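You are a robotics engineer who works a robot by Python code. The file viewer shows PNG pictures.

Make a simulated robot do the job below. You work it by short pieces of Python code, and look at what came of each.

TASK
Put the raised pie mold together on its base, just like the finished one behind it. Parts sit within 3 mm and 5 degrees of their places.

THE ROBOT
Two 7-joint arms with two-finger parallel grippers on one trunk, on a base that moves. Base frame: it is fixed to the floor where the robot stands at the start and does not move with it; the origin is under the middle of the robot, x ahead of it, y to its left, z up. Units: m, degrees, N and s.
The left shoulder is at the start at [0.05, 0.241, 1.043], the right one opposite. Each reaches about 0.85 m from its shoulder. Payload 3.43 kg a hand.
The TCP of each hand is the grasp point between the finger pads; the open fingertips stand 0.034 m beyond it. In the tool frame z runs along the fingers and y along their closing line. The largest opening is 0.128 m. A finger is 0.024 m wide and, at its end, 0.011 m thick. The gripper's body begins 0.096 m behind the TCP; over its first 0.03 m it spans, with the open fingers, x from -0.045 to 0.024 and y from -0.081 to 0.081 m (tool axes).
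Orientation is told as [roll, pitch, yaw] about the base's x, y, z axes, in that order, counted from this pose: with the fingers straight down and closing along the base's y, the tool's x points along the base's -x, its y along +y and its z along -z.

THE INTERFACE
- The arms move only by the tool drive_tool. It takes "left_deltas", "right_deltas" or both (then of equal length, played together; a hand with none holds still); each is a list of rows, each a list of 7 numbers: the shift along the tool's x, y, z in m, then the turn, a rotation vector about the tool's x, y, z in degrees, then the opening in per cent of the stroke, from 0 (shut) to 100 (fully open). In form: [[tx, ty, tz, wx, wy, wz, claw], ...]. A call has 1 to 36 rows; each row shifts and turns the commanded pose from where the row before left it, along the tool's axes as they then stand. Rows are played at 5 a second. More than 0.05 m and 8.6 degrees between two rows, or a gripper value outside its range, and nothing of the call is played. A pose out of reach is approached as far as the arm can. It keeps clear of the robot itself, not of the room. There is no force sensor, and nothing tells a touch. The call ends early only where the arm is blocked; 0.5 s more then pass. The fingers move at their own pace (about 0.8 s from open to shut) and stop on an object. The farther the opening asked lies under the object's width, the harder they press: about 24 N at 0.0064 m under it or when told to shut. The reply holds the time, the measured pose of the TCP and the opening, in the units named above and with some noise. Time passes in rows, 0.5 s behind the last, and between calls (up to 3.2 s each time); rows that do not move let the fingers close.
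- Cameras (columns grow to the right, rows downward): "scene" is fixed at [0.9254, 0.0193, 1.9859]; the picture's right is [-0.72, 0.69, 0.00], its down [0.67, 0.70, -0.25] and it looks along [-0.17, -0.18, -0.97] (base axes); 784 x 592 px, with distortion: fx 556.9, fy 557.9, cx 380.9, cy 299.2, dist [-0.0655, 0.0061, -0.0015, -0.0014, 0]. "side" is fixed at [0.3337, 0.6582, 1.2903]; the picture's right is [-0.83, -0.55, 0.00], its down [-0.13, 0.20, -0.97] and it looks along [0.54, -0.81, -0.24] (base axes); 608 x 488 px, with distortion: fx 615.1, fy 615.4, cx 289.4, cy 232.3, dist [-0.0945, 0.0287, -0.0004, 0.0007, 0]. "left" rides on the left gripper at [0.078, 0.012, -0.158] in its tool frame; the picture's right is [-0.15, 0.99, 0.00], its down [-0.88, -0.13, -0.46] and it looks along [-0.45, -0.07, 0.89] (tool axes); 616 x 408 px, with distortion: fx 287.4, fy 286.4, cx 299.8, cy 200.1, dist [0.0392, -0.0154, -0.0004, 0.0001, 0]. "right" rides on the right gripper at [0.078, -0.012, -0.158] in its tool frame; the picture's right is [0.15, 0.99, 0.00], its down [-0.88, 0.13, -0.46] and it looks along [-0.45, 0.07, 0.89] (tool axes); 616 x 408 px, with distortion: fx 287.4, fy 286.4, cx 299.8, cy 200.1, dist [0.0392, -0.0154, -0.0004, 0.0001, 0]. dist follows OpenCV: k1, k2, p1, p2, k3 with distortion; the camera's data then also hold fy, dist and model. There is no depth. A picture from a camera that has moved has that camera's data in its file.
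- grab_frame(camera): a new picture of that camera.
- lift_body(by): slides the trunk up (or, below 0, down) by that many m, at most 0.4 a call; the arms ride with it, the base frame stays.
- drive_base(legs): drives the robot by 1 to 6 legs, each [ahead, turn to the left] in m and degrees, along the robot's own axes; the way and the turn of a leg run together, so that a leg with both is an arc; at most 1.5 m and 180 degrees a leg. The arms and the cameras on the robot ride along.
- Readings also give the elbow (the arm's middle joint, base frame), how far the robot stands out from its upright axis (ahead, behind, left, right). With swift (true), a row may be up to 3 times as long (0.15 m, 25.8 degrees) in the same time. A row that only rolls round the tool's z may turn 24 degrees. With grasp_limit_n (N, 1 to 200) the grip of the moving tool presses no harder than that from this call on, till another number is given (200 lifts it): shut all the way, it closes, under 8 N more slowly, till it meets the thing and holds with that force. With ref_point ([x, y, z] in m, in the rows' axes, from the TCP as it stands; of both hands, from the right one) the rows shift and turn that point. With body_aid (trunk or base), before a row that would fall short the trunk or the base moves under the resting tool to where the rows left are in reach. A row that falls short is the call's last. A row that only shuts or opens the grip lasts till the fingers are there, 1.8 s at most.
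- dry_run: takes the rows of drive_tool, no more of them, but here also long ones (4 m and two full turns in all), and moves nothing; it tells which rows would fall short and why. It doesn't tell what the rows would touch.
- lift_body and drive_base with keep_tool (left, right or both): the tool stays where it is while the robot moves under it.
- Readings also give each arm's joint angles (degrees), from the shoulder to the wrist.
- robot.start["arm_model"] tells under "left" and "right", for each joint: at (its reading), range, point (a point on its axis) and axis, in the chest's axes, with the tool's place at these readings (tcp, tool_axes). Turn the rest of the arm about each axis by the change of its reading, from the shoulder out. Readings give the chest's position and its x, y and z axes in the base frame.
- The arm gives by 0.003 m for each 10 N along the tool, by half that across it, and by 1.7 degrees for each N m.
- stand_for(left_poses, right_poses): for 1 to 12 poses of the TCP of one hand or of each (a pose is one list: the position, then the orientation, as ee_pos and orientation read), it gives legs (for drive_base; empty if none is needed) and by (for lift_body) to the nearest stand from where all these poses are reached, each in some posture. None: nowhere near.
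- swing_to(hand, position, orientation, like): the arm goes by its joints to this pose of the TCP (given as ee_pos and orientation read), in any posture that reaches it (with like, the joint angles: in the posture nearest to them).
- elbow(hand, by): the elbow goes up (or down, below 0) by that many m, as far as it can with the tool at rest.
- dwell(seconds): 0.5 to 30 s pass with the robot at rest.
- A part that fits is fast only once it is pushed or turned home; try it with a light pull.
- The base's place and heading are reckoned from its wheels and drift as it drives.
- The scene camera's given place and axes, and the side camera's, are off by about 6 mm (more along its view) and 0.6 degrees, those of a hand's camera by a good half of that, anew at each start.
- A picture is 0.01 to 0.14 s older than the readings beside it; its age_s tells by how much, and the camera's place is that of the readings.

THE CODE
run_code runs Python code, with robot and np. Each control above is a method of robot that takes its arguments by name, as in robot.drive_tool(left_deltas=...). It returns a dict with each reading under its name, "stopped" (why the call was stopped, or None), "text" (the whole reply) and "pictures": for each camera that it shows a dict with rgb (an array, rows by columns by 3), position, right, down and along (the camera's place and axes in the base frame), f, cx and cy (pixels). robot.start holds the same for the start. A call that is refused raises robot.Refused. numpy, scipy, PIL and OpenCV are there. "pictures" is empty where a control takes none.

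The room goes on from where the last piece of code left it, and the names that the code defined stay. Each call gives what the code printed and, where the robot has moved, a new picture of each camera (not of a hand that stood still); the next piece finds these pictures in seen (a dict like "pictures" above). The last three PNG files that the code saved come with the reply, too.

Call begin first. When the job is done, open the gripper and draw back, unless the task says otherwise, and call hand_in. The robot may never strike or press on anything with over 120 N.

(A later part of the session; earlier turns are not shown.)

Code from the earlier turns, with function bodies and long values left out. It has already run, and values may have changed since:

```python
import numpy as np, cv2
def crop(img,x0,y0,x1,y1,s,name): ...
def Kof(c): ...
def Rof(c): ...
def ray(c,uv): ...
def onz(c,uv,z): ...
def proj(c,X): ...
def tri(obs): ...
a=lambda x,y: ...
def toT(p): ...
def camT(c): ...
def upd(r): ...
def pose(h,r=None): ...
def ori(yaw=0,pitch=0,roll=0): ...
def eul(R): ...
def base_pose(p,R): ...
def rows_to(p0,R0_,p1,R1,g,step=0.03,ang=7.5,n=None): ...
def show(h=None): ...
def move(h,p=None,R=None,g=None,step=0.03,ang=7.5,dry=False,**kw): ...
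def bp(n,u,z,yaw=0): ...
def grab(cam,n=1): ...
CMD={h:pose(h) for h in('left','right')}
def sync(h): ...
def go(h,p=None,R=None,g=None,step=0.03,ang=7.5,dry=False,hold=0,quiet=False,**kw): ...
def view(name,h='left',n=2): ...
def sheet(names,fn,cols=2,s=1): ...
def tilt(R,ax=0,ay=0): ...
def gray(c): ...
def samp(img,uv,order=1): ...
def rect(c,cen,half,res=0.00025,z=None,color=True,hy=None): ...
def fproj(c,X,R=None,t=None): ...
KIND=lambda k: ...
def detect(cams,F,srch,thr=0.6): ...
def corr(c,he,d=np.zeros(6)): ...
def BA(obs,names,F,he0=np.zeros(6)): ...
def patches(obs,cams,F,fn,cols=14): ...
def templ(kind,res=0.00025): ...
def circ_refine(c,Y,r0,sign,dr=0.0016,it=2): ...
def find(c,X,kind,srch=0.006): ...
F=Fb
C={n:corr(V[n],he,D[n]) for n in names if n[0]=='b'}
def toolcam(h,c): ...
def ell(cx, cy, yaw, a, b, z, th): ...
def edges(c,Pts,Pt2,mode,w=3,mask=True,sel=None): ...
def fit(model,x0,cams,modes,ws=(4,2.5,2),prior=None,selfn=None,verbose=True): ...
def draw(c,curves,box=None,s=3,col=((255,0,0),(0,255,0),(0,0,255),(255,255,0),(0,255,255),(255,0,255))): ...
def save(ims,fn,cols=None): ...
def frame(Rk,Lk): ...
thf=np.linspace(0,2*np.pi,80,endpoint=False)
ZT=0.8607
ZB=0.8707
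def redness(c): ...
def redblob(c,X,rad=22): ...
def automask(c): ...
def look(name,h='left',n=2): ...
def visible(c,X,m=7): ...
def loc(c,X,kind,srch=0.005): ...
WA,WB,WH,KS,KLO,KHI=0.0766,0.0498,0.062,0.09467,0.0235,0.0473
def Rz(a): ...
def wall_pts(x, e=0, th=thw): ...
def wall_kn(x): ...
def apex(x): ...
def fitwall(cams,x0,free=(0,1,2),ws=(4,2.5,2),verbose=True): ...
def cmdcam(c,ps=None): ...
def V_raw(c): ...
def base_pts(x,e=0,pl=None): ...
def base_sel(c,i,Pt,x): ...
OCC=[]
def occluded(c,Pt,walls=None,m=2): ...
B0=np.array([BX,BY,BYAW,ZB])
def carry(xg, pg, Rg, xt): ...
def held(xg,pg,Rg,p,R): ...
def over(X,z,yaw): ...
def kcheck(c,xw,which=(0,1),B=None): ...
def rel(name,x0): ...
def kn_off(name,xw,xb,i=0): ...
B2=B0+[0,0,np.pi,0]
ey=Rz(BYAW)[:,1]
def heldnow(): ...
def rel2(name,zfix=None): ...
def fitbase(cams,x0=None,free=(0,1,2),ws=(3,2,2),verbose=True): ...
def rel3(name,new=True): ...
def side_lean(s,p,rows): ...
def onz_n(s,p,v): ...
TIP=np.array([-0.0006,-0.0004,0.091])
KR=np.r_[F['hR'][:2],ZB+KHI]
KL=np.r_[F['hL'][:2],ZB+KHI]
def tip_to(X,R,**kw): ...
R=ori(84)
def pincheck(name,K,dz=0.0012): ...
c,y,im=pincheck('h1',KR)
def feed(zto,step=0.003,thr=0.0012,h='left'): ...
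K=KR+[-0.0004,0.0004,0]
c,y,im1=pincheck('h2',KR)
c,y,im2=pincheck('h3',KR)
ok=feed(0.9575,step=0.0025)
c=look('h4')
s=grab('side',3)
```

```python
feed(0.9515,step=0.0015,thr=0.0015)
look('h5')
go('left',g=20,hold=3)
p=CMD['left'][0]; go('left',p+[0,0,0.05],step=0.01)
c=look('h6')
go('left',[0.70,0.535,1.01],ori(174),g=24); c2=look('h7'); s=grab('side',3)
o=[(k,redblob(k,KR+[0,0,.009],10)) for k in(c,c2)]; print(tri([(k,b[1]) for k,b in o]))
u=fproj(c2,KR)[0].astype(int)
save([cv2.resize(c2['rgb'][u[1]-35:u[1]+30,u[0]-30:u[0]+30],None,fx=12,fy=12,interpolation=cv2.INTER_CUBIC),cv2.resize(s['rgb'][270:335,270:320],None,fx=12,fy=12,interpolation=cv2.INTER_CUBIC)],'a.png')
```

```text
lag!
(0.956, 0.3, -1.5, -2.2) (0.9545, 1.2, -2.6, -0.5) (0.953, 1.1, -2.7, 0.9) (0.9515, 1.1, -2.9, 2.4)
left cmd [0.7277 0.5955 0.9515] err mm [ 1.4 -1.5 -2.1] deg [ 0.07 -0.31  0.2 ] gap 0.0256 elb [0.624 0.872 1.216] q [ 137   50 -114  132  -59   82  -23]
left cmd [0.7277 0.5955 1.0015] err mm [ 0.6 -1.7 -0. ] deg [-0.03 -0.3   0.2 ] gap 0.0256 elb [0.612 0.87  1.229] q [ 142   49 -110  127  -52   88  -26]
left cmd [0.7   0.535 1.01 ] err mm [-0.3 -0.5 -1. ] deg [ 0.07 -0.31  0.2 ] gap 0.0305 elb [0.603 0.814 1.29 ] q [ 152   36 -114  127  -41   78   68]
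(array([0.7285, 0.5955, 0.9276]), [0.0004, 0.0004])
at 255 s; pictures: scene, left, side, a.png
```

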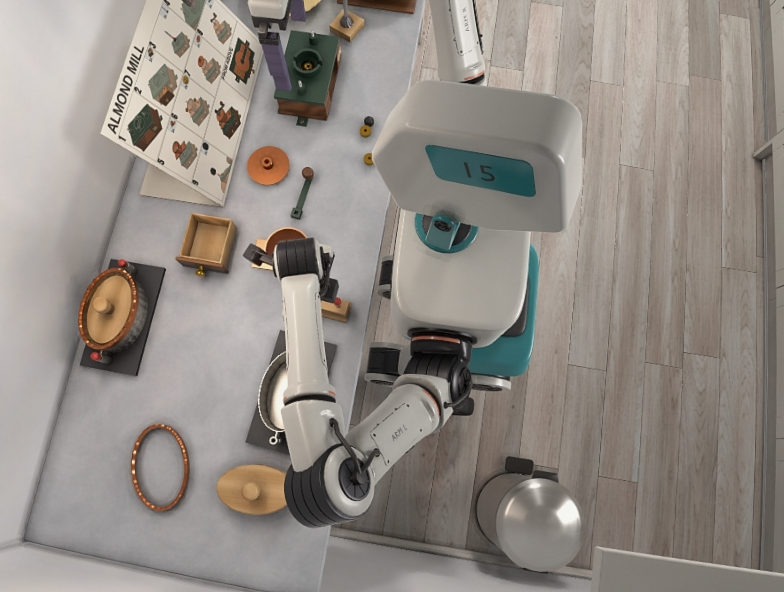

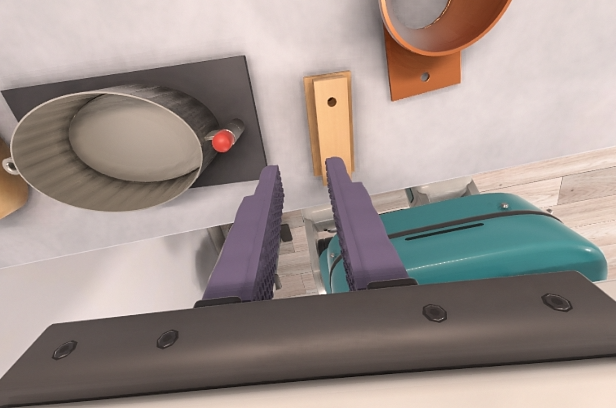

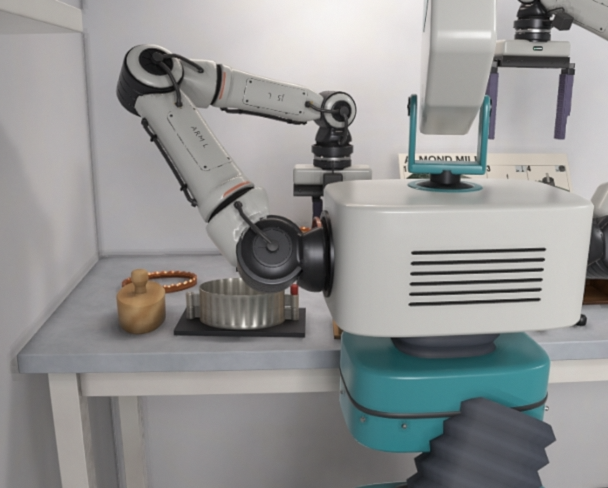

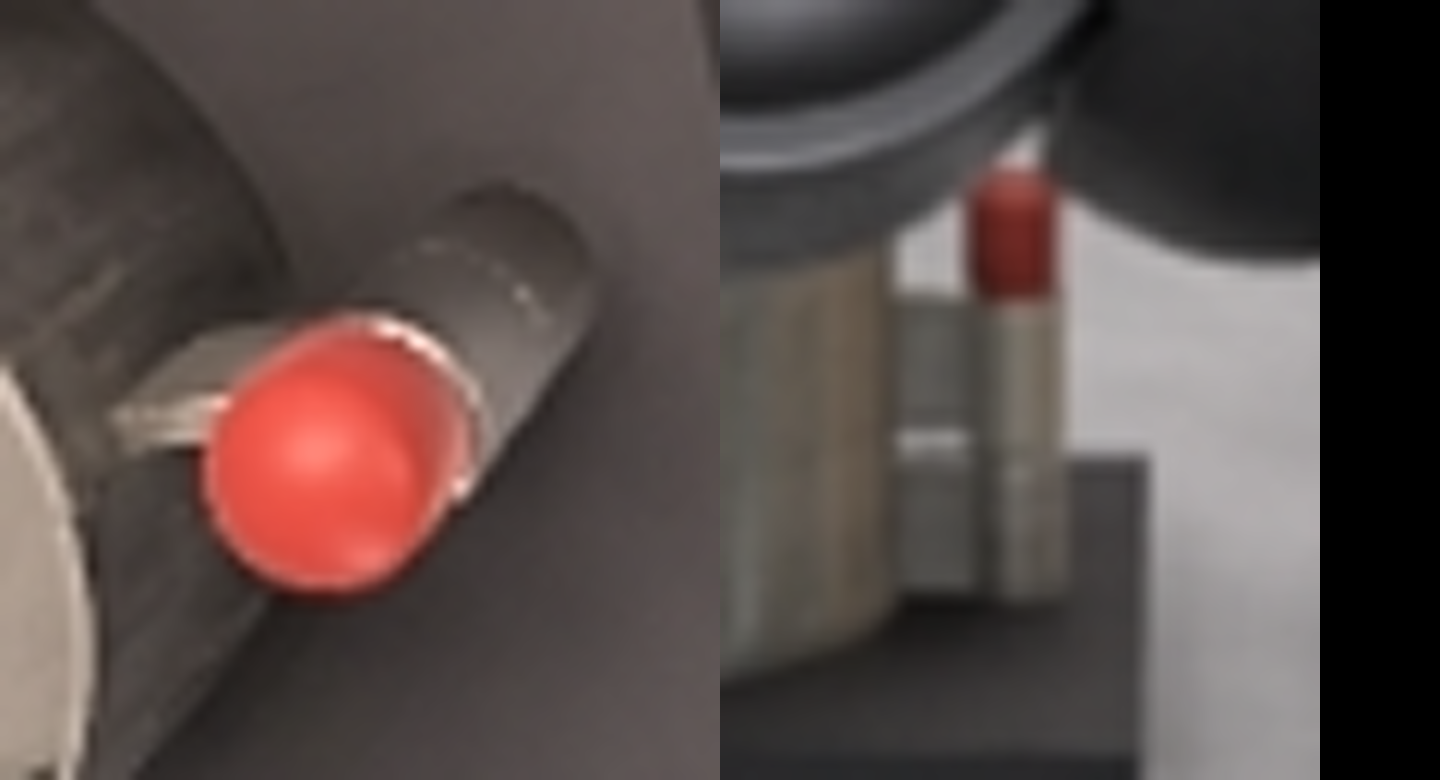

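```python
go('left',*over(F['hL'],0.99,255),g=100); c=look('i1'); OCC[:]=[B0,B2]; kcheck(c,B0,(1,))
im0=rect(c,KL-ey*0.005,0.02,0.00008)[0]
X=F['pinA']
go('left',[0.70,0.56,1.01],ori(174),g=24)
go('left',[X[0],X[1],1.0],ori(174)); go('left',[X[0],X[1],0.975],step=0.01)
c=cmdcam(look('i2')); b=redblob(c,X,10); d=onz(c,b[1],X[2]+0.001)-X; print('seen in cmd frame',(d*1e3).round(1))
save([im0,cv2.resize(c['rgb'][110:210,255:355],None,fx=5,fy=5,interpolation=cv2.INTER_CUBIC)],'a.png')
```

```text
left cmd [0.7218 0.7123 0.99  ] err mm [-0.8 -1.9 -1.2] deg [-0.12 -0.07  0.5 ] gap 0.1277 elb [0.537 0.938 1.156] q [ 150   72 -120  128  -60  101  129]
  knuckle high at L off mm [-0.45  0.92] base off [ 0.7 -1. ]
left cmd [0.7  0.56 1.01] err mm [ 0.7 -2.4 -1.5] deg [ 0.1  -0.01 -0.2 ] gap 0.0303 elb [0.634 0.854 1.238] q [ 138   44 -100  128  -49   89   74]
left cmd [0.6725 0.5087 1.    ] err mm [-0.8 -1.7 -1.3] deg [ 0.19 -0.12 -0.1 ] gap 0.0303 elb [0.65  0.804 1.269] q [139  34 -98 130 -46  81  83]
left cmd [0.6725 0.5087 0.975 ] err mm [ 0.4 -1.8 -2. ] deg [ 0.   0.  -0.1] gap 0.0303 elb [0.66  0.802 1.258] q [ 137   33 -100  132  -49   78   84]
seen in cmd frame [-1.   1.7  1. ]
at 263 s; pictures: scene, left, side, a.png
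```

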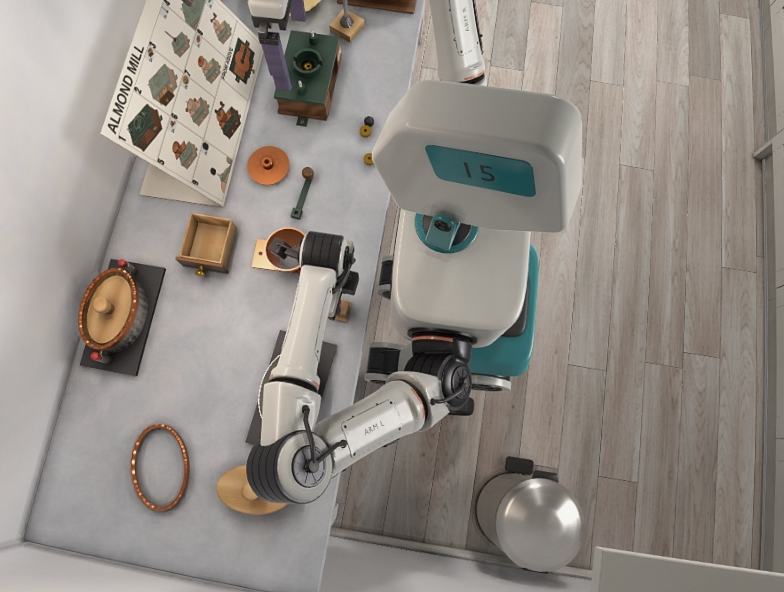

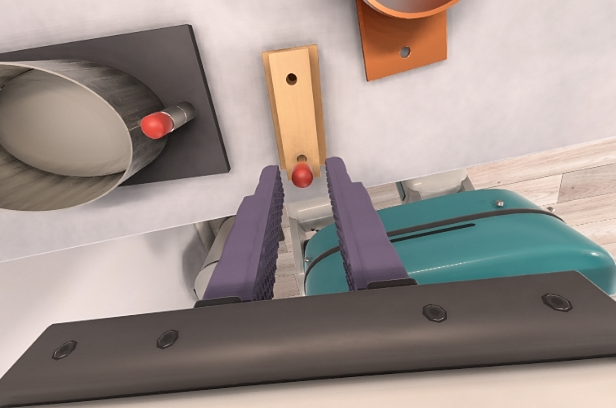

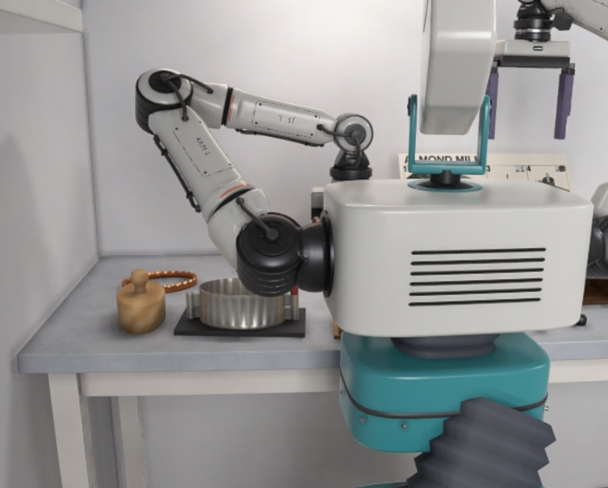

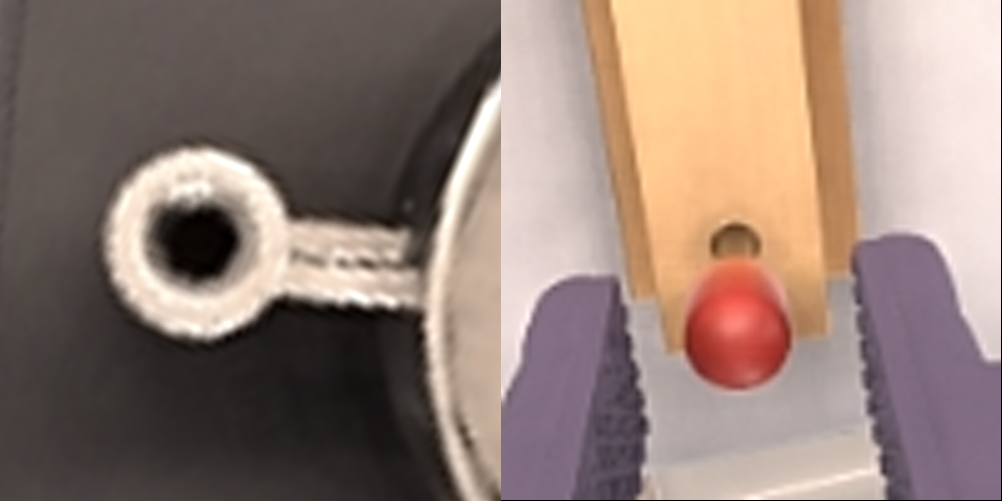

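```python
go('left',[X[0]-0.0008,X[1]+0.0014,0.9625],step=0.006)
look('i3')
go('left',g=13,hold=1); go('left',g=0,hold=3)
look('i4'); pg,Rg=CMD['left']
go('left',pg+[0,0,0.045],step=0.006)
go('left',pg+[0.01,0,0.08],step=0.015); look('i5')
go('left',[0.80,0.62,1.06],ori(200)); go('left',[0.86,0.86,1.06],ori(264))
go('left',[0.88,0.85,1.0],ori(264))
c=look('i6'); s=grab('side',4)
u=fproj(s,CMD['left'][0]-[0,0,0.06])[0].astype(int); print(u)
save([cv2.resize(s['rgb'][u[1]-35:u[1]+35,u[0]-25:u[0]+25],None,fx=12,fy=12,interpolation=cv2.INTER_CUBIC),cv2.resize(c['rgb'][135:205,280:330],None,fx=12,fy=12,interpolation=cv2.INTER_CUBIC)],'a.png')
save([cv2.resize(C[n]['rgb'][110:230,260:350],None,fx=5,fy=5,interpolation=cv2.INTER_CUBIC) for n in('i3','i4','i5')],'b.png')
```

```text
left cmd [0.6717 0.5101 0.9625] err mm [ 0.8 -0.9 -0.7] deg [-0.01 -0.1   0.1 ] gap 0.0303 elb [0.664 0.804 1.255] q [ 136   33 -101  134  -52   76   85]
left cmd [0.6717 0.5101 0.9625] err mm [ 0.9 -0.9 -0.6] deg [-0.01 -0.1  -0.1 ] gap 0.0164 elb [0.664 0.804 1.255] q [ 136   33 -101  134  -51   76   85]
left cmd [0.6717 0.5101 0.9625] err mm [ 0.9 -0.9 -0.6] deg [-0.01 -0.1  -0.1 ] gap 0.0133 elb [0.664 0.804 1.255] q [ 136   33 -101  134  -51   76   85]
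left cmd [0.6717 0.5101 1.0075] err mm [-0.7 -1.5 -2.4] deg [-0.11 -0.09 -0.  ] gap 0.0133 elb [0.644 0.81  1.266] q [140  34 -98 129 -44  82  82]
left cmd [0.6817 0.5101 1.0425] err mm [-0.  -1.3 -2.3] deg [-0.01 -0.1  -0.1 ] gap 0.0133 elb [0.64  0.808 1.272] q [141  34 -96 123 -42  88  79]
left cmd [0.8  0.62 1.06] err mm [-1.4 -1.9 -2.1] deg [-0.07  0.19  0.1 ] gap 0.0133 elb [0.63  0.858 1.235] q [ 139   46 -107  106  -53   99   78]
left cmd [0.86 0.86 1.06] err mm [ 1.1 -2.1 -1.4] deg [ 0.3  -0.03  0.1 ] gap 0.0133 elb [0.582 0.908 1.193] q [ 143   60 -124   79  -69  108   98]
left cmd [0.88 0.85 1.  ] err mm [ 1.1 -1.6 -2.1] deg [-0.19  0.12 -0.  ] gap 0.0133 elb [0.595 0.913 1.175] q [ 136   61 -124   83  -70  100  100]
[162 257]
at 276 s; pictures: scene, left, side, a.png, b.png
```

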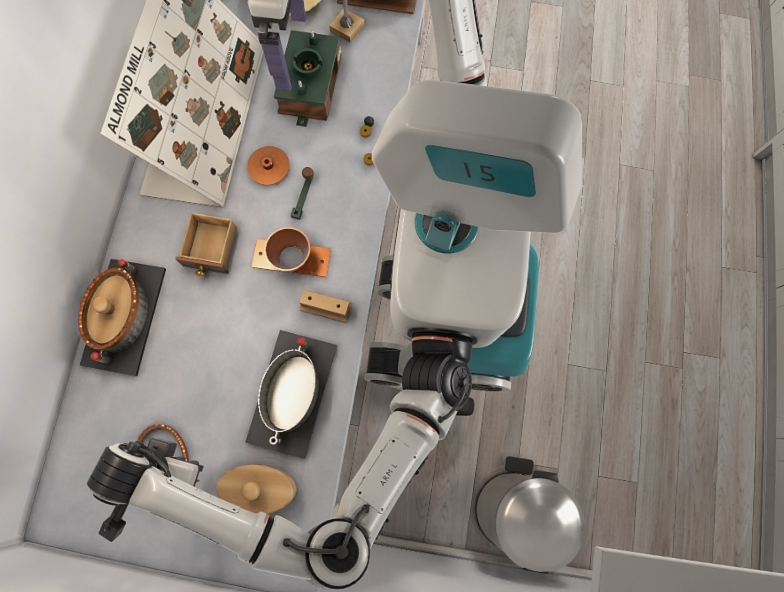

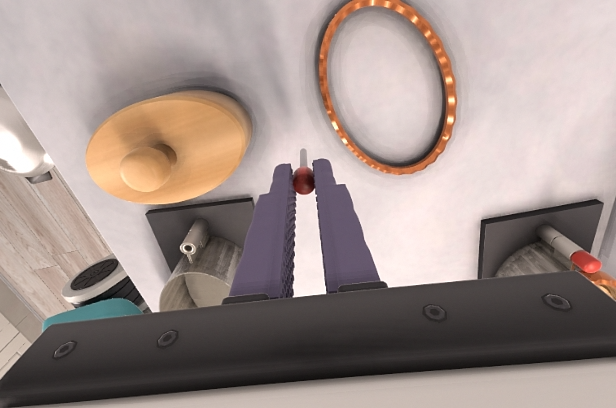

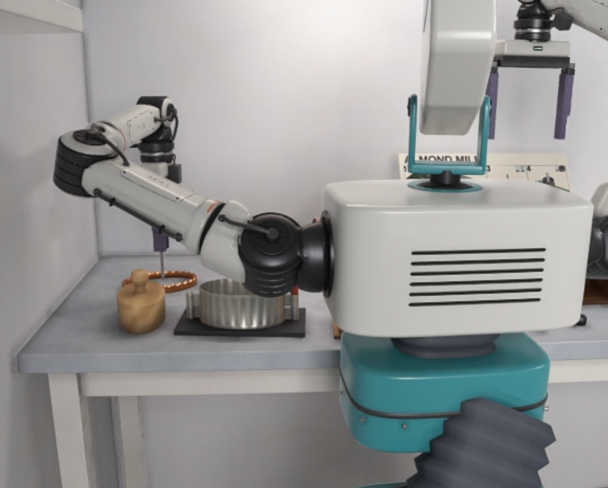

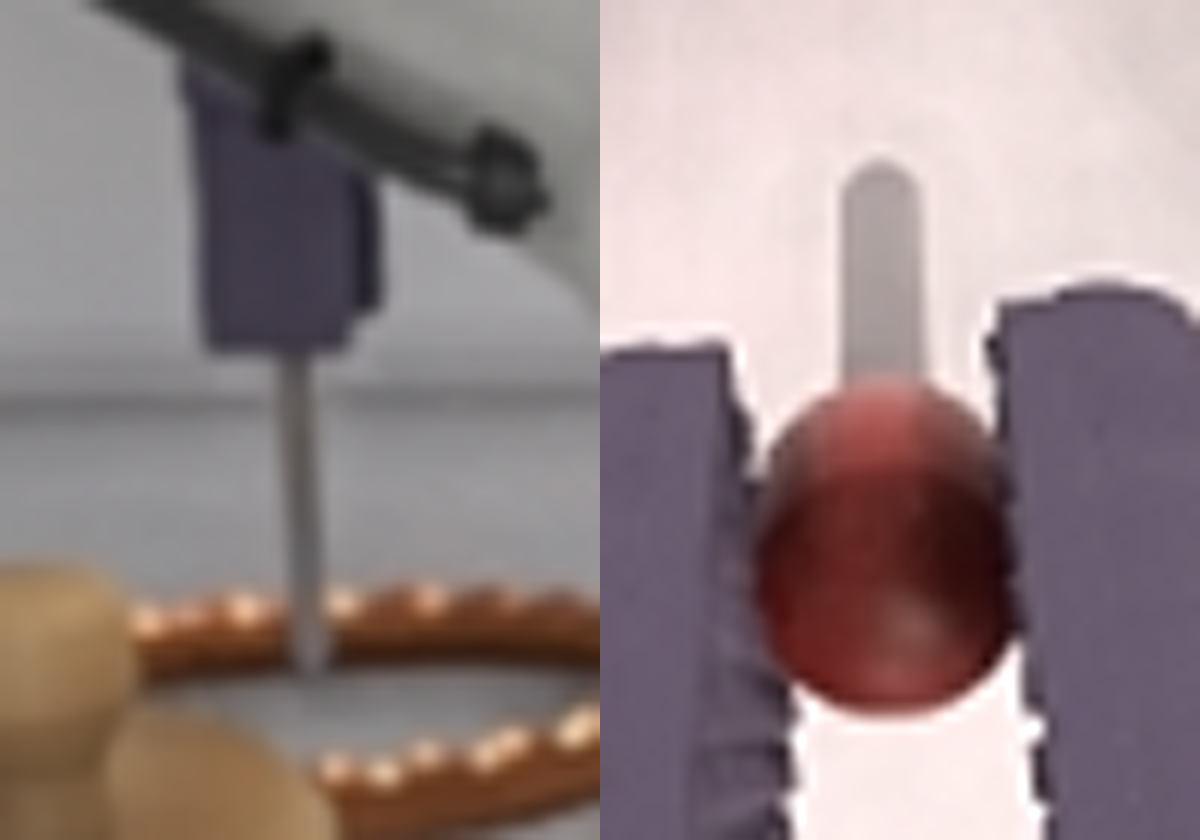

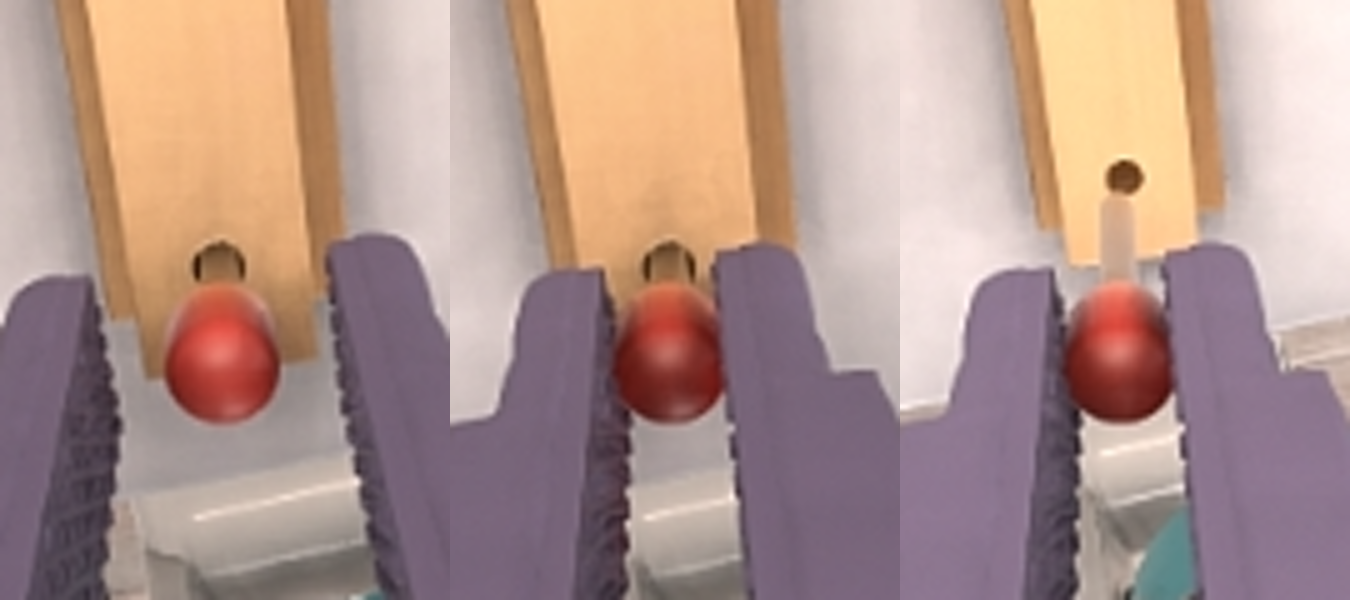

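```python
o=side_lean(s,CMD['left'][0],range(256,268)); print(np.degrees(np.polyfit(o[:,0],o[:,1],1)[0]))
TIP=np.array([0.0006,-0.0003,0.0917]); R=ori(264)
go('left',[0.87,0.84,1.075],R); go('left',[0.76,0.785,1.075],R)
tip_to(KL+[0,0.001,0.022],R,step=0.015); tip_to(KL+[0,0.001,0.008],R,step=0.006)
c,y,im=pincheck('j1',KL); save([im,cv2.resize(c['rgb'][0:300,150:450],None,fx=2.7,fy=2.7)],'a.png')
```

```text
0.52936743099129
left cmd [0.87  0.84  1.075] err mm [ 1.  -1.  -1.4] deg [-0.2   0.02  0.  ] gap 0.0133 elb [0.594 0.896 1.206] q [ 142   56 -122   76  -66  109   99]
left cmd [0.76  0.785 1.075] err mm [-1.5  0.  -2.2] deg [-0.31 -0.07 -0.1 ] gap 0.0133 elb [0.533 0.932 1.174] q [ 155   69 -120  106  -60  114  120]
left cmd [0.7493 0.7837 1.0317] err mm [ 0.1 -1.3 -2.9] deg [-0.31 -0.07  0.  ] gap 0.0133 elb [0.523 0.941 1.146] q [ 153   75 -121  114  -63  112  123]
left cmd [0.7493 0.7837 1.0177] err mm [-0.6 -1.4 -2.9] deg [-0.3   0.03  0.  ] gap 0.0133 elb [0.523 0.944 1.14 ] q [ 152   76 -121  115  -64  110  123]
j1 knuckle-tip mm [-1.3   0.59 -6.8 ] hole-tip [ -5.65 -43.08 -53.13] base dz 2.2
at 281 s; pictures: scene, left, side, a.png
```

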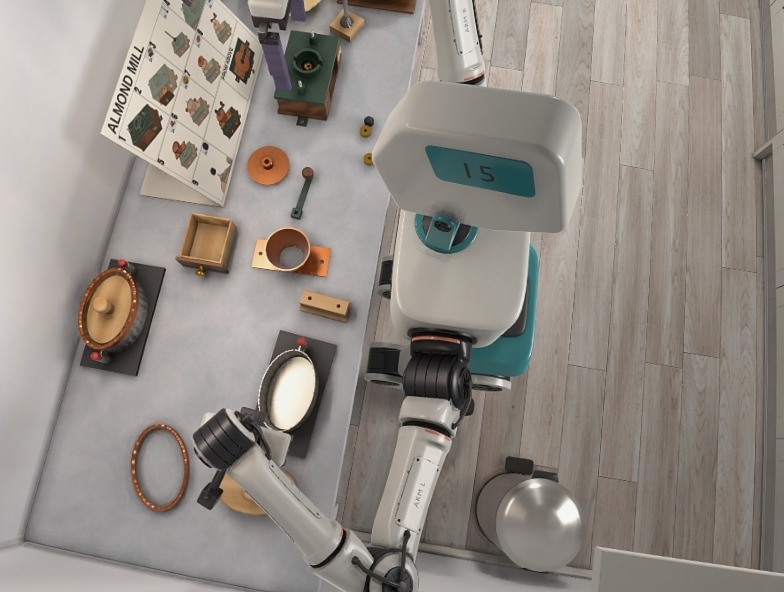

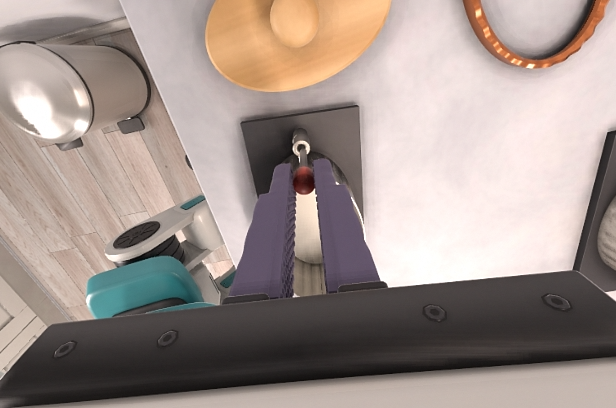

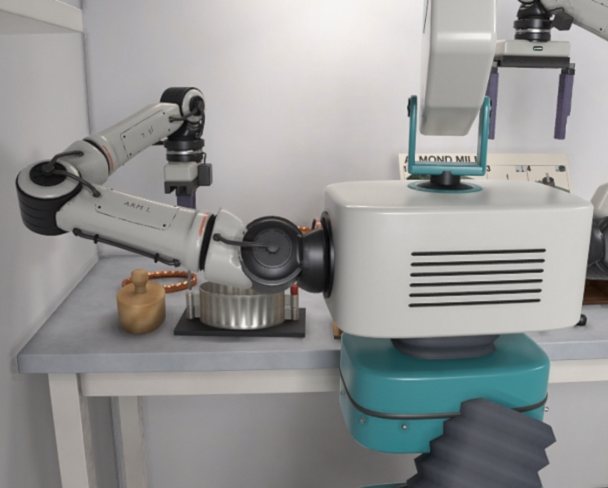

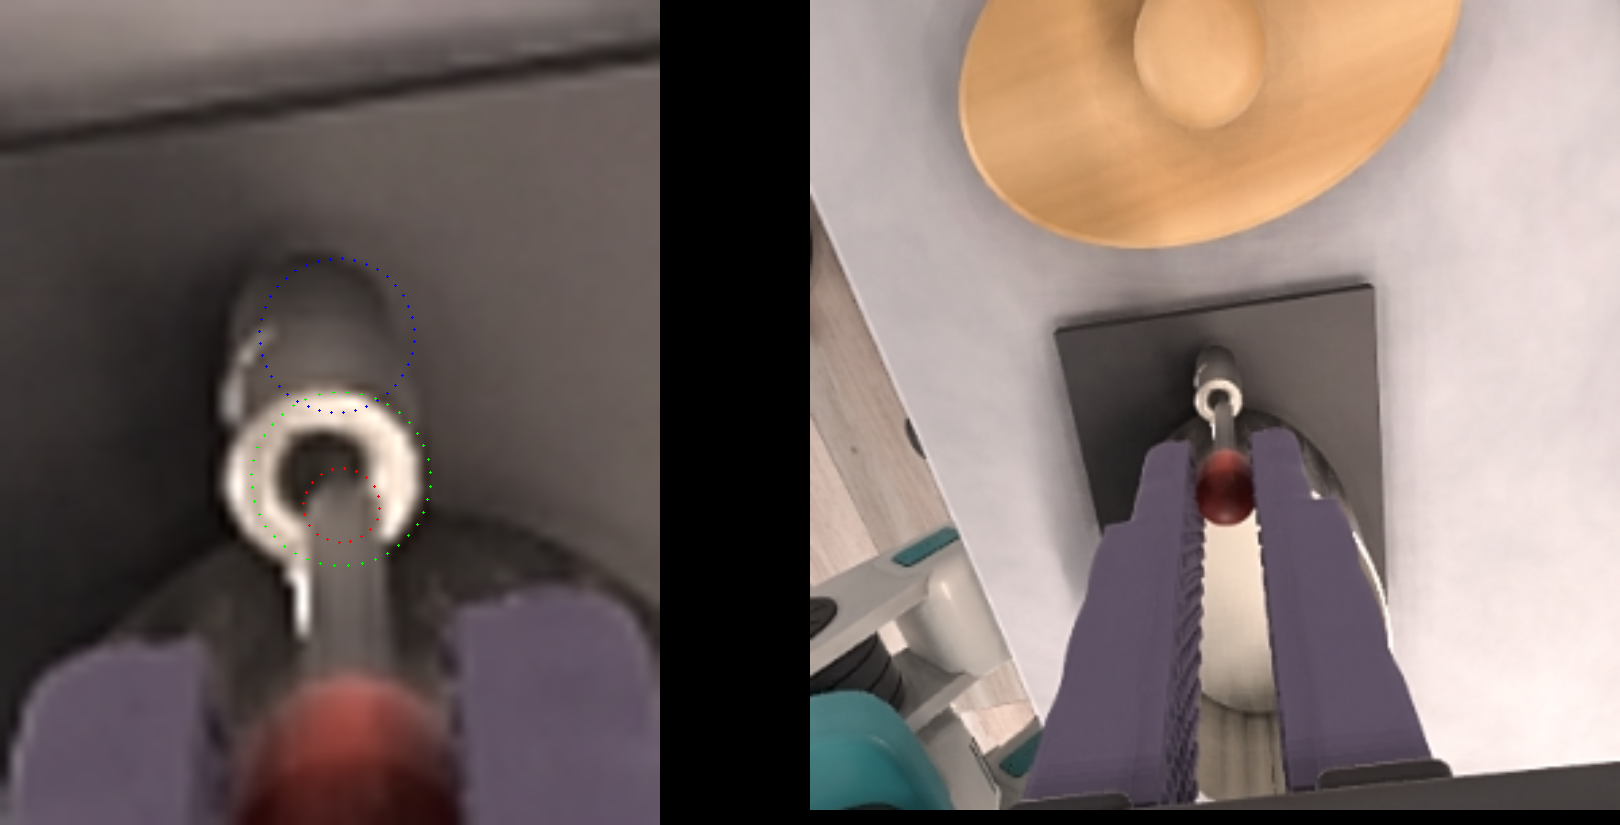

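```python
go('left',CMD['left'][0]+[-0.0011,0.0007,-0.002],step=0.001)
c,y,im1=pincheck('j2',KL,0.0022)
t=CMD['left'][0]+R@TIP; d=(y-t)[:2]
if np.linalg.norm(d)<0.001:
    ok=feed(KL[2]+0.0917-0.036,thr=0.0006)
c,y,im2=pincheck('j3',KL,0.0022); save([im1,im2],'a.png')
```

```text
left cmd [0.7482 0.7844 1.0157] err mm [-0.5 -2.1 -3. ] deg [-0.3   0.03 -0.1 ] gap 0.0133 elb [0.525 0.946 1.136] q [ 152   77 -121  116  -65  110  123]
j2 knuckle-tip mm [-0.26 -0.03 -3.8 ] hole-tip [ -3.28 -33.92 -50.99] base dz 2.3
(1.0127, 0.3, -0.7, -1.3) (1.0097, -0.3, -1.8, -1.5) (1.0067, -0.8, -1.0, -1.8) (1.0037, -0.4, -1.9, -1.2) (1.0007, 0.2, -1.3, -1.2) (0.9977, 1.0, -0.6, -1.7) (0.9947, -1.1, -2.4, -2.8) (0.9917, 0.1, -1.8, -1.9) (0.9887, 0.8, -1.6, -2.4) (0.9857, 1.0, -0.9, -1.9) (0.9827, -0.3, -3.0, -1.8) (0.9797, 0.6, -1.3, -3.5) (0.9767, 1.7, -1.8, -2.3) (0.9737, 0.8, -1.0, -2.0)
j3 knuckle-tip mm None hole-tip [ 6.76 57.61 -8.45] base dz 2.8
at 292 s; pictures: scene, left, side, a.png
```

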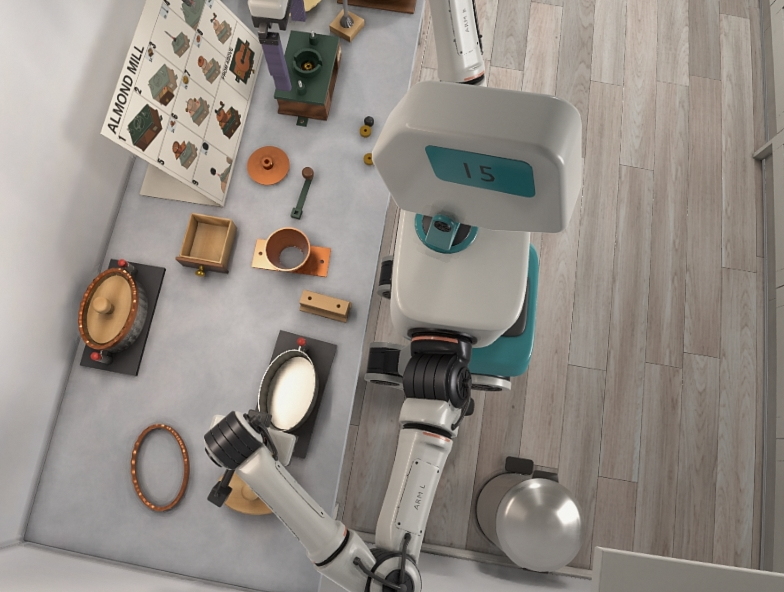

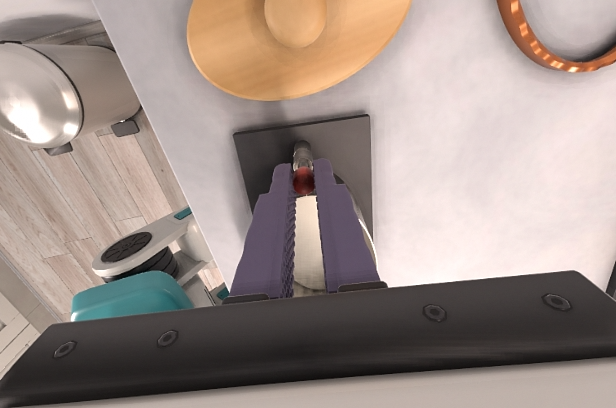

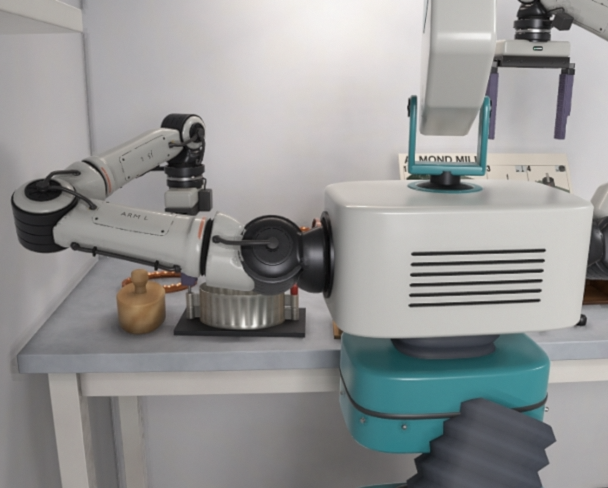

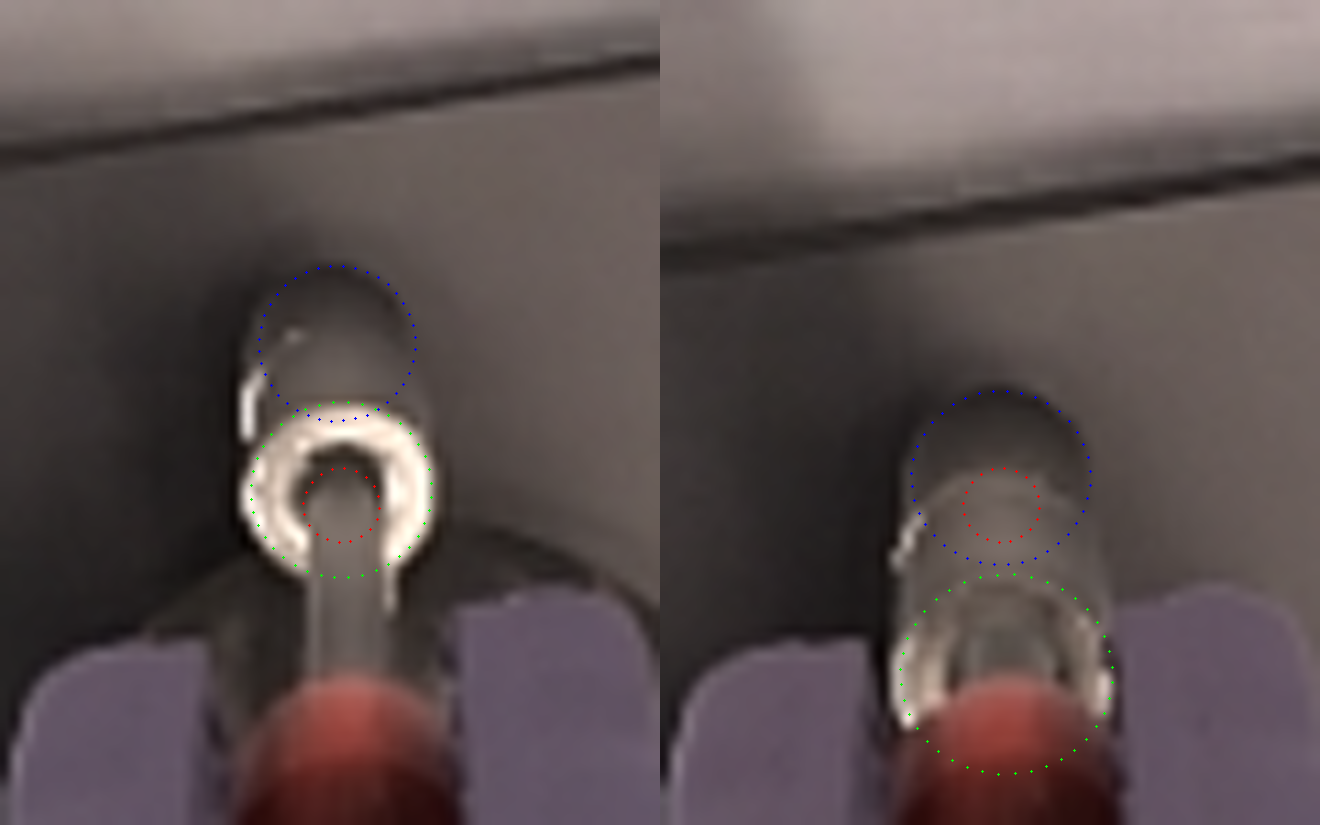

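```python
ok=feed(0.9535,step=0.002,thr=0.0003)
c=look('j4'); print(pose('left')[0])
save([cv2.resize(c['rgb'][125:205,275:335],None,fx=10,fy=10,interpolation=cv2.INTER_CUBIC),cv2.resize(C['h5']['rgb'][125:205,275:335],None,fx=10,fy=10,interpolation=cv2.INTER_CUBIC)],'a.png')
```

```text
lag!
(0.9717, 0.0, -0.6, -2.6) (0.9697, 0.3, -0.8, -2.1) (0.9677, -0.3, -0.5, -1.9) (0.9657, 0.2, -1.1, -2.4) (0.9637, 0.9, -0.5, -3.1) (0.9617, 0.3, -1.1, -2.5) (0.9597, -0.3, -0.1, -1.0) (0.9577, -0.3, -1.5, -2.4) (0.9557, -0.2, -1.1, -1.5) (0.9537, -0.2, -1.1, 0.5)
[0.748  0.7832 0.9542]
at 299 s; pictures: scene, left, side, a.png
```

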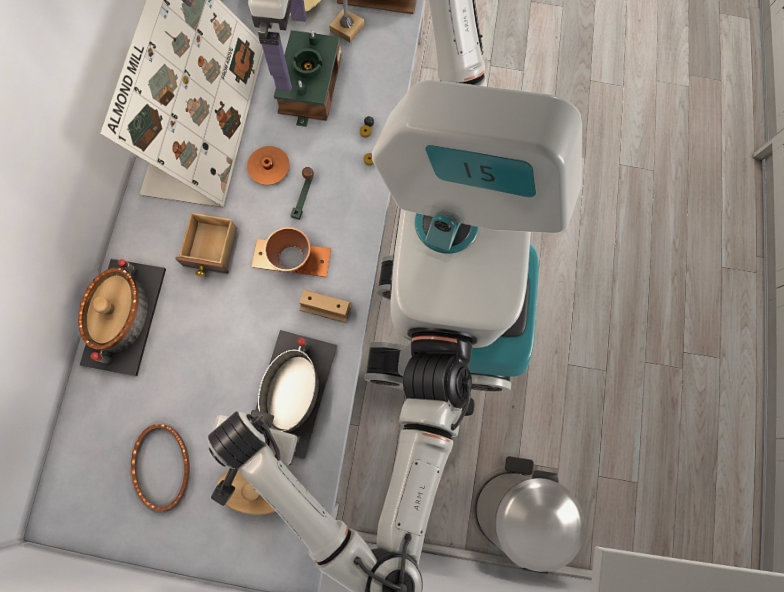

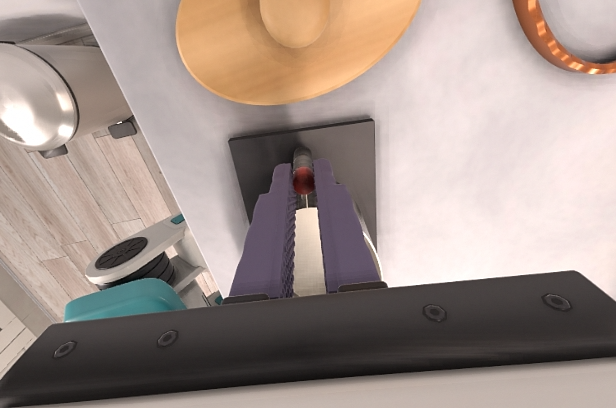

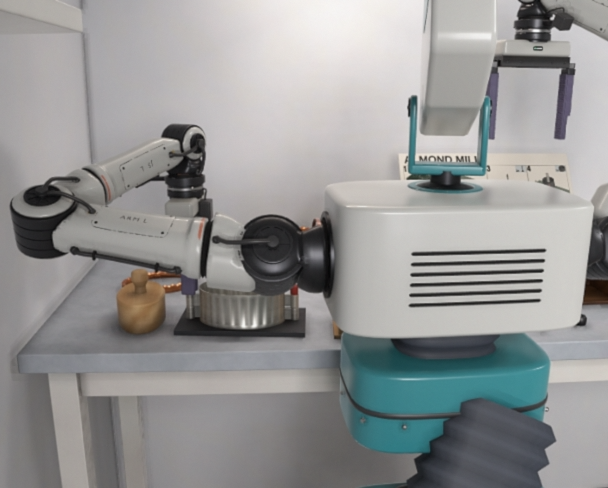

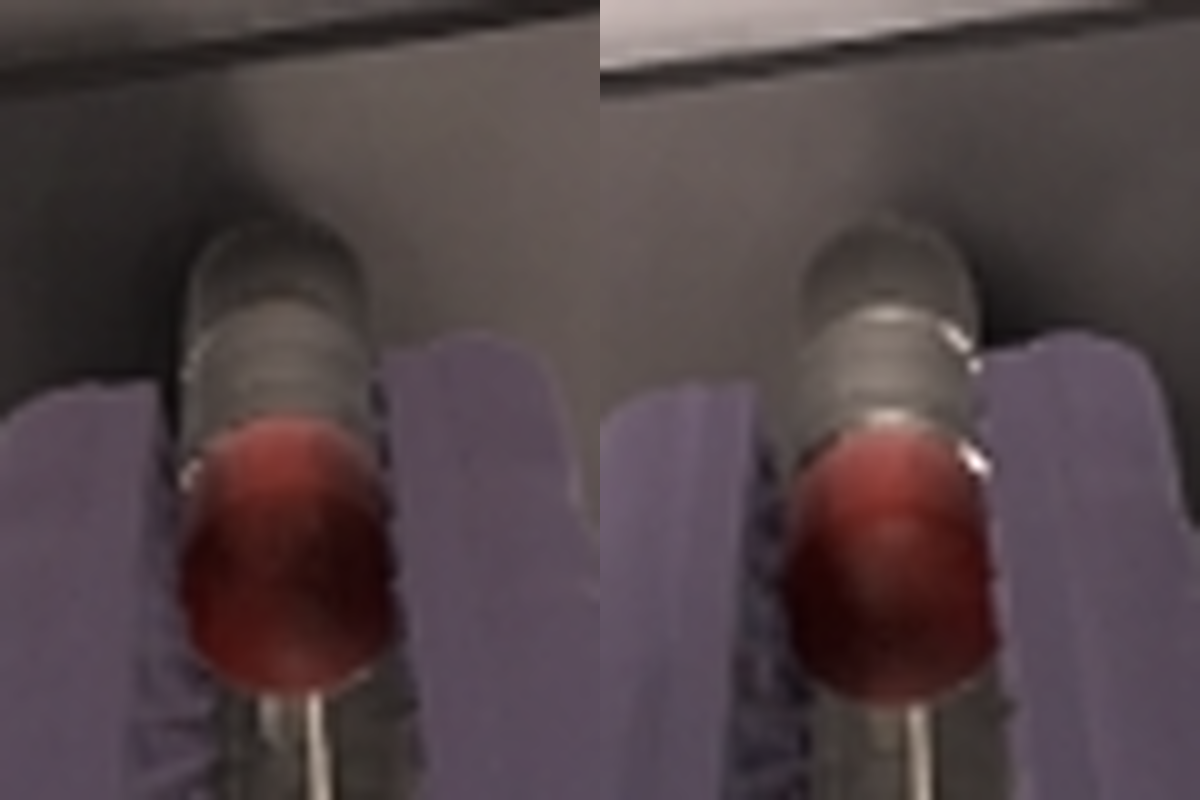

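```python
go('left',CMD['left'][0]-[0,0,0.0015],hold=1)
go('left',g=20,hold=3)
go('left',CMD['left'][0]+[0,0,0.06],step=0.01); look('k1')
go('left',[0.75,0.80,1.04],ori(255),g=100); look('k2')
go('left',[0.78,0.84,1.04],ori(180)); look('k3')
go('left',[0.80,0.88,1.04],ori(90)); look('k4')
go('left',[0.82,0.86,1.04],ori(10)); look('k5')
sheet(['k2','k3','k4','k5'],'a.png')
```

```text
left cmd [0.7482 0.7844 0.9522] err mm [-0.2 -1.2  1.9] deg [-0.21 -0.08 -0.1 ] gap 0.0133 elb [0.514 0.952 1.107] q [ 146   82 -123  122  -72  105  123]
left cmd [0.7482 0.7844 0.9522] err mm [ 0.8 -0.2 -2.5] deg [-0.21 -0.08 -0.1 ] gap 0.0254 elb [0.511 0.951 1.105] q [ 145   82 -124  122  -72  104  124]
left cmd [0.7482 0.7844 1.0122] err mm [-1.9 -1.2 -1.5] deg [-0.21 -0.08 -0.1 ] gap 0.0254 elb [0.522 0.947 1.132] q [ 148   77 -118  116  -66  111  124]
left cmd [0.75 0.8  1.04] err mm [-1.2 -1.3 -3.2] deg [-0.34 -0.12  0.2 ] gap 0.1279 elb [0.524 0.945 1.137] q [ 149   76 -115  111  -65  115  112]
left cmd [0.78 0.84 1.04] err mm [-1.1 -1.  -2.3] deg [ 0.   0.2 -0.1] gap 0.1279 elb [0.532 0.944 1.137] q [ 144   75 -113  102  -71  116   27]
left cmd [0.8  0.88 1.04] err mm [-0.7 -0.1 -1.2] deg [-0.2  0.2 -0.1] gap 0.1279 elb [0.54  0.942 1.136] q [ 143   74 -115   92  -75  116  -72]
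left cmd [0.82 0.86 1.04] err mm [-1.1 -1.5 -1.1] deg [-0.21  0.06 -0.1 ] gap 0.1279 elb [0.556 0.936 1.15 ] q [ 138   70 -112   91  -73  113 -150]
at 314 s; pictures: scene, left, side, a.png
```

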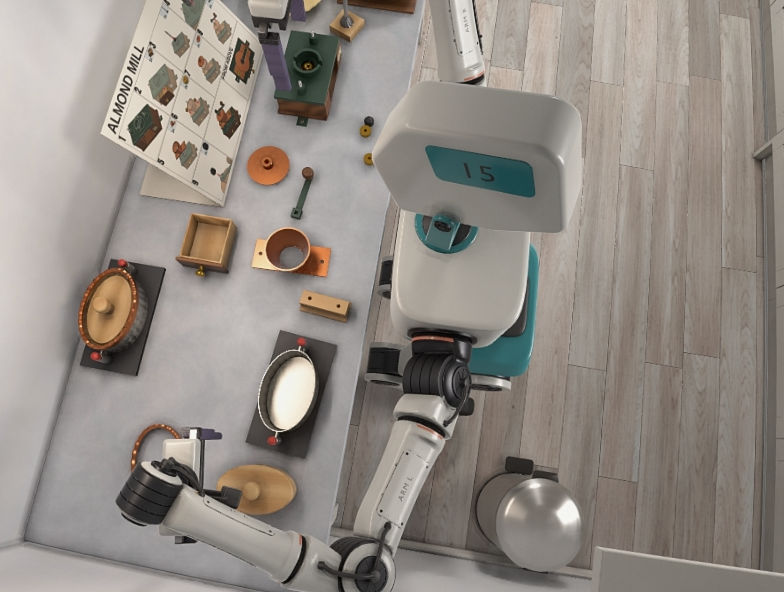

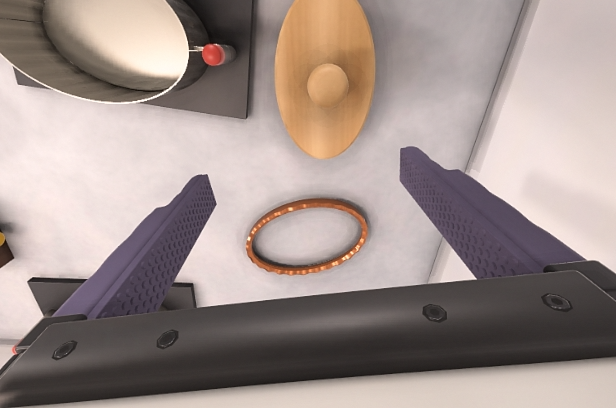

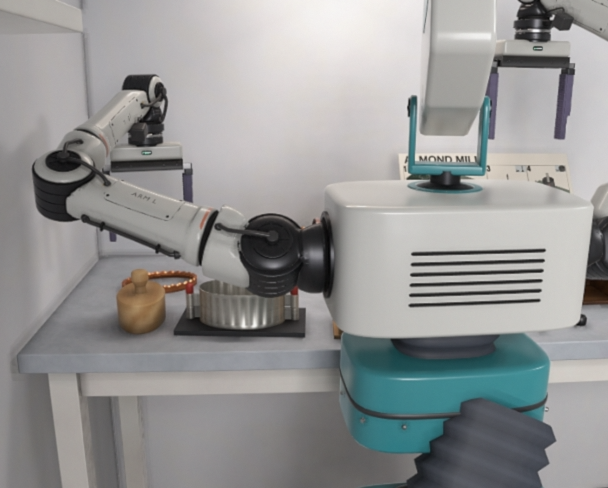

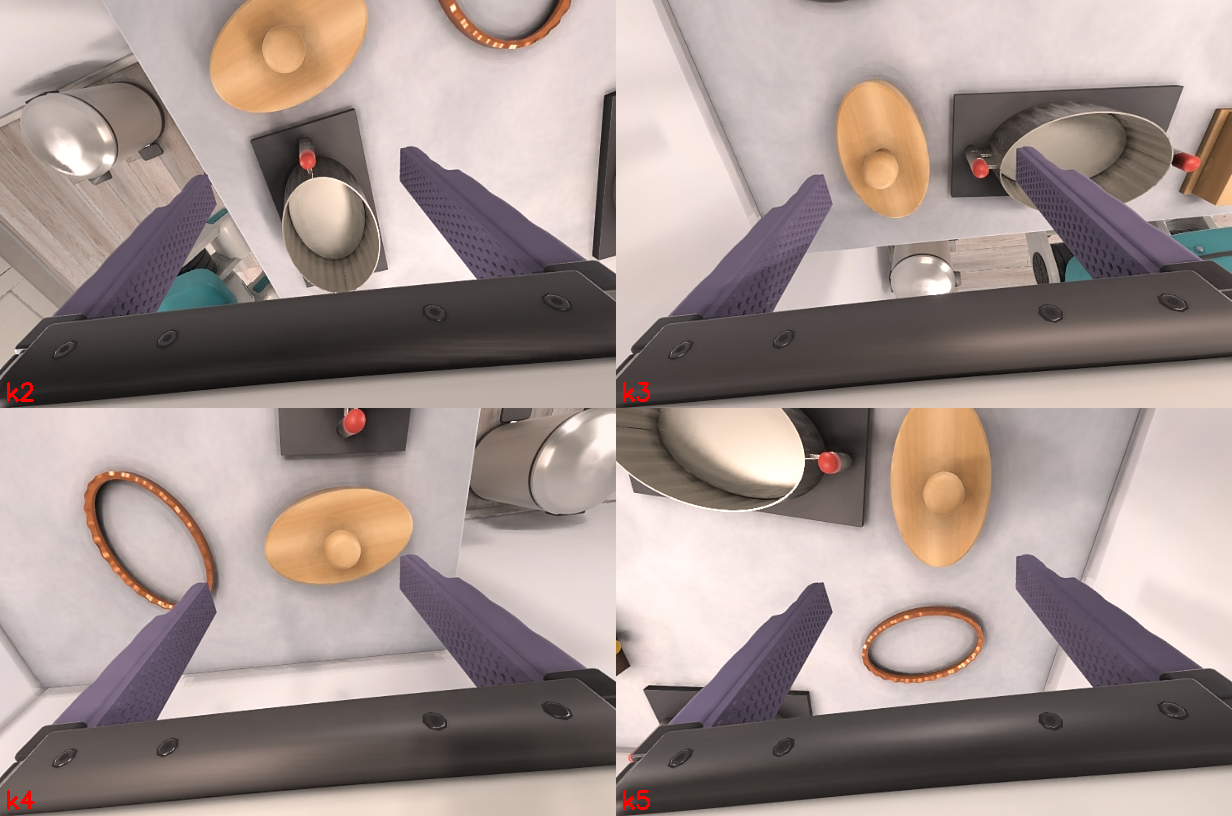

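```python
for k,K_,ns in(('L',KL,('k1','k2','k3','k4','k5')),):
    o=[(C[n],redblob(C[n],K_+[0,0,.009],10)) for n in ns]; print('pin',k,tri([(c,b[1]) for c,b in o if b]))
def warm(c):
    o=dict(c); r=c['rgb'].astype(np.float32); o['chan']=(r[...,0]-r[...,2])/(r[...,0]+20)*300; return o
def facing(c,Pt,cen,yaw,a,b):
    q=(Pt-np.r_[cen,0])@Rz(yaw); nrm=np.c_[q[:,0]/b**2,q[:,1]/a**2,0*q[:,0]]@Rz(yaw).T; nrm/=np.linalg.norm(nrm,axis=1)[:,None]
    v=c['position']-Pt; return (nrm*v).sum(1)/np.linalg.norm(v,axis=1)
def plug_pts(x,e=0): return [ell(x[0],x[1],x[2],x[3],x[4],x[5],thf+e),ell(x[0],x[1],x[2],x[6],x[7],ZT+0.001,thf+e)]
def plug_sel(c,i,Pt,x):
    f=facing(c,Pt,x[:2],x[2],x[3],x[4]); return (f<-0.01) if i==0 else (f>0.05)
cams=[warm(C[n]) for n in('k2','k3','k4','k5','b13','b14','g8','i6','b1','b2','b9')]
a_=onz(C['k4'],(265,545-408),.917);b_=onz(C['k4'],(413,525-408),.917); print(a_,b_)
x0=[.763,.877,np.arctan2(-(a_-b_)[0],(a_-b_)[1]),.07,.043,.917,.07,.043]
PG=fit(plug_pts,x0,cams,[-1,-1],ws=(9,6,3,2),selfn=plug_sel); print(np.degrees(PG[2]))
knob=lambda z,r:ell(PG[0],PG[1],0,r,r,z,thf[::2])
save([draw(C[n],plug_pts(PG)+[knob(PG[5],.011),knob(.945,.015),knob(.955,.015)],s=3) for n in('k4','k3','b2','b9')],'a.png',2)
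```

```text
pin L (array([0.7486, 0.7835, 0.9254]), [0.0009, 0.0005, 0.0004, 0.0007, 0.0005])
[0.8351 0.8688 0.917 ] [0.6973 0.8697 0.917 ]
fit [ 0.7671  0.8753 -1.4899  0.0708  0.0441  0.9131  0.0688  0.0418] n 730 med 0.41 inl 0.74
-85.36710218043471
at 314 s; pictures: a.png
```

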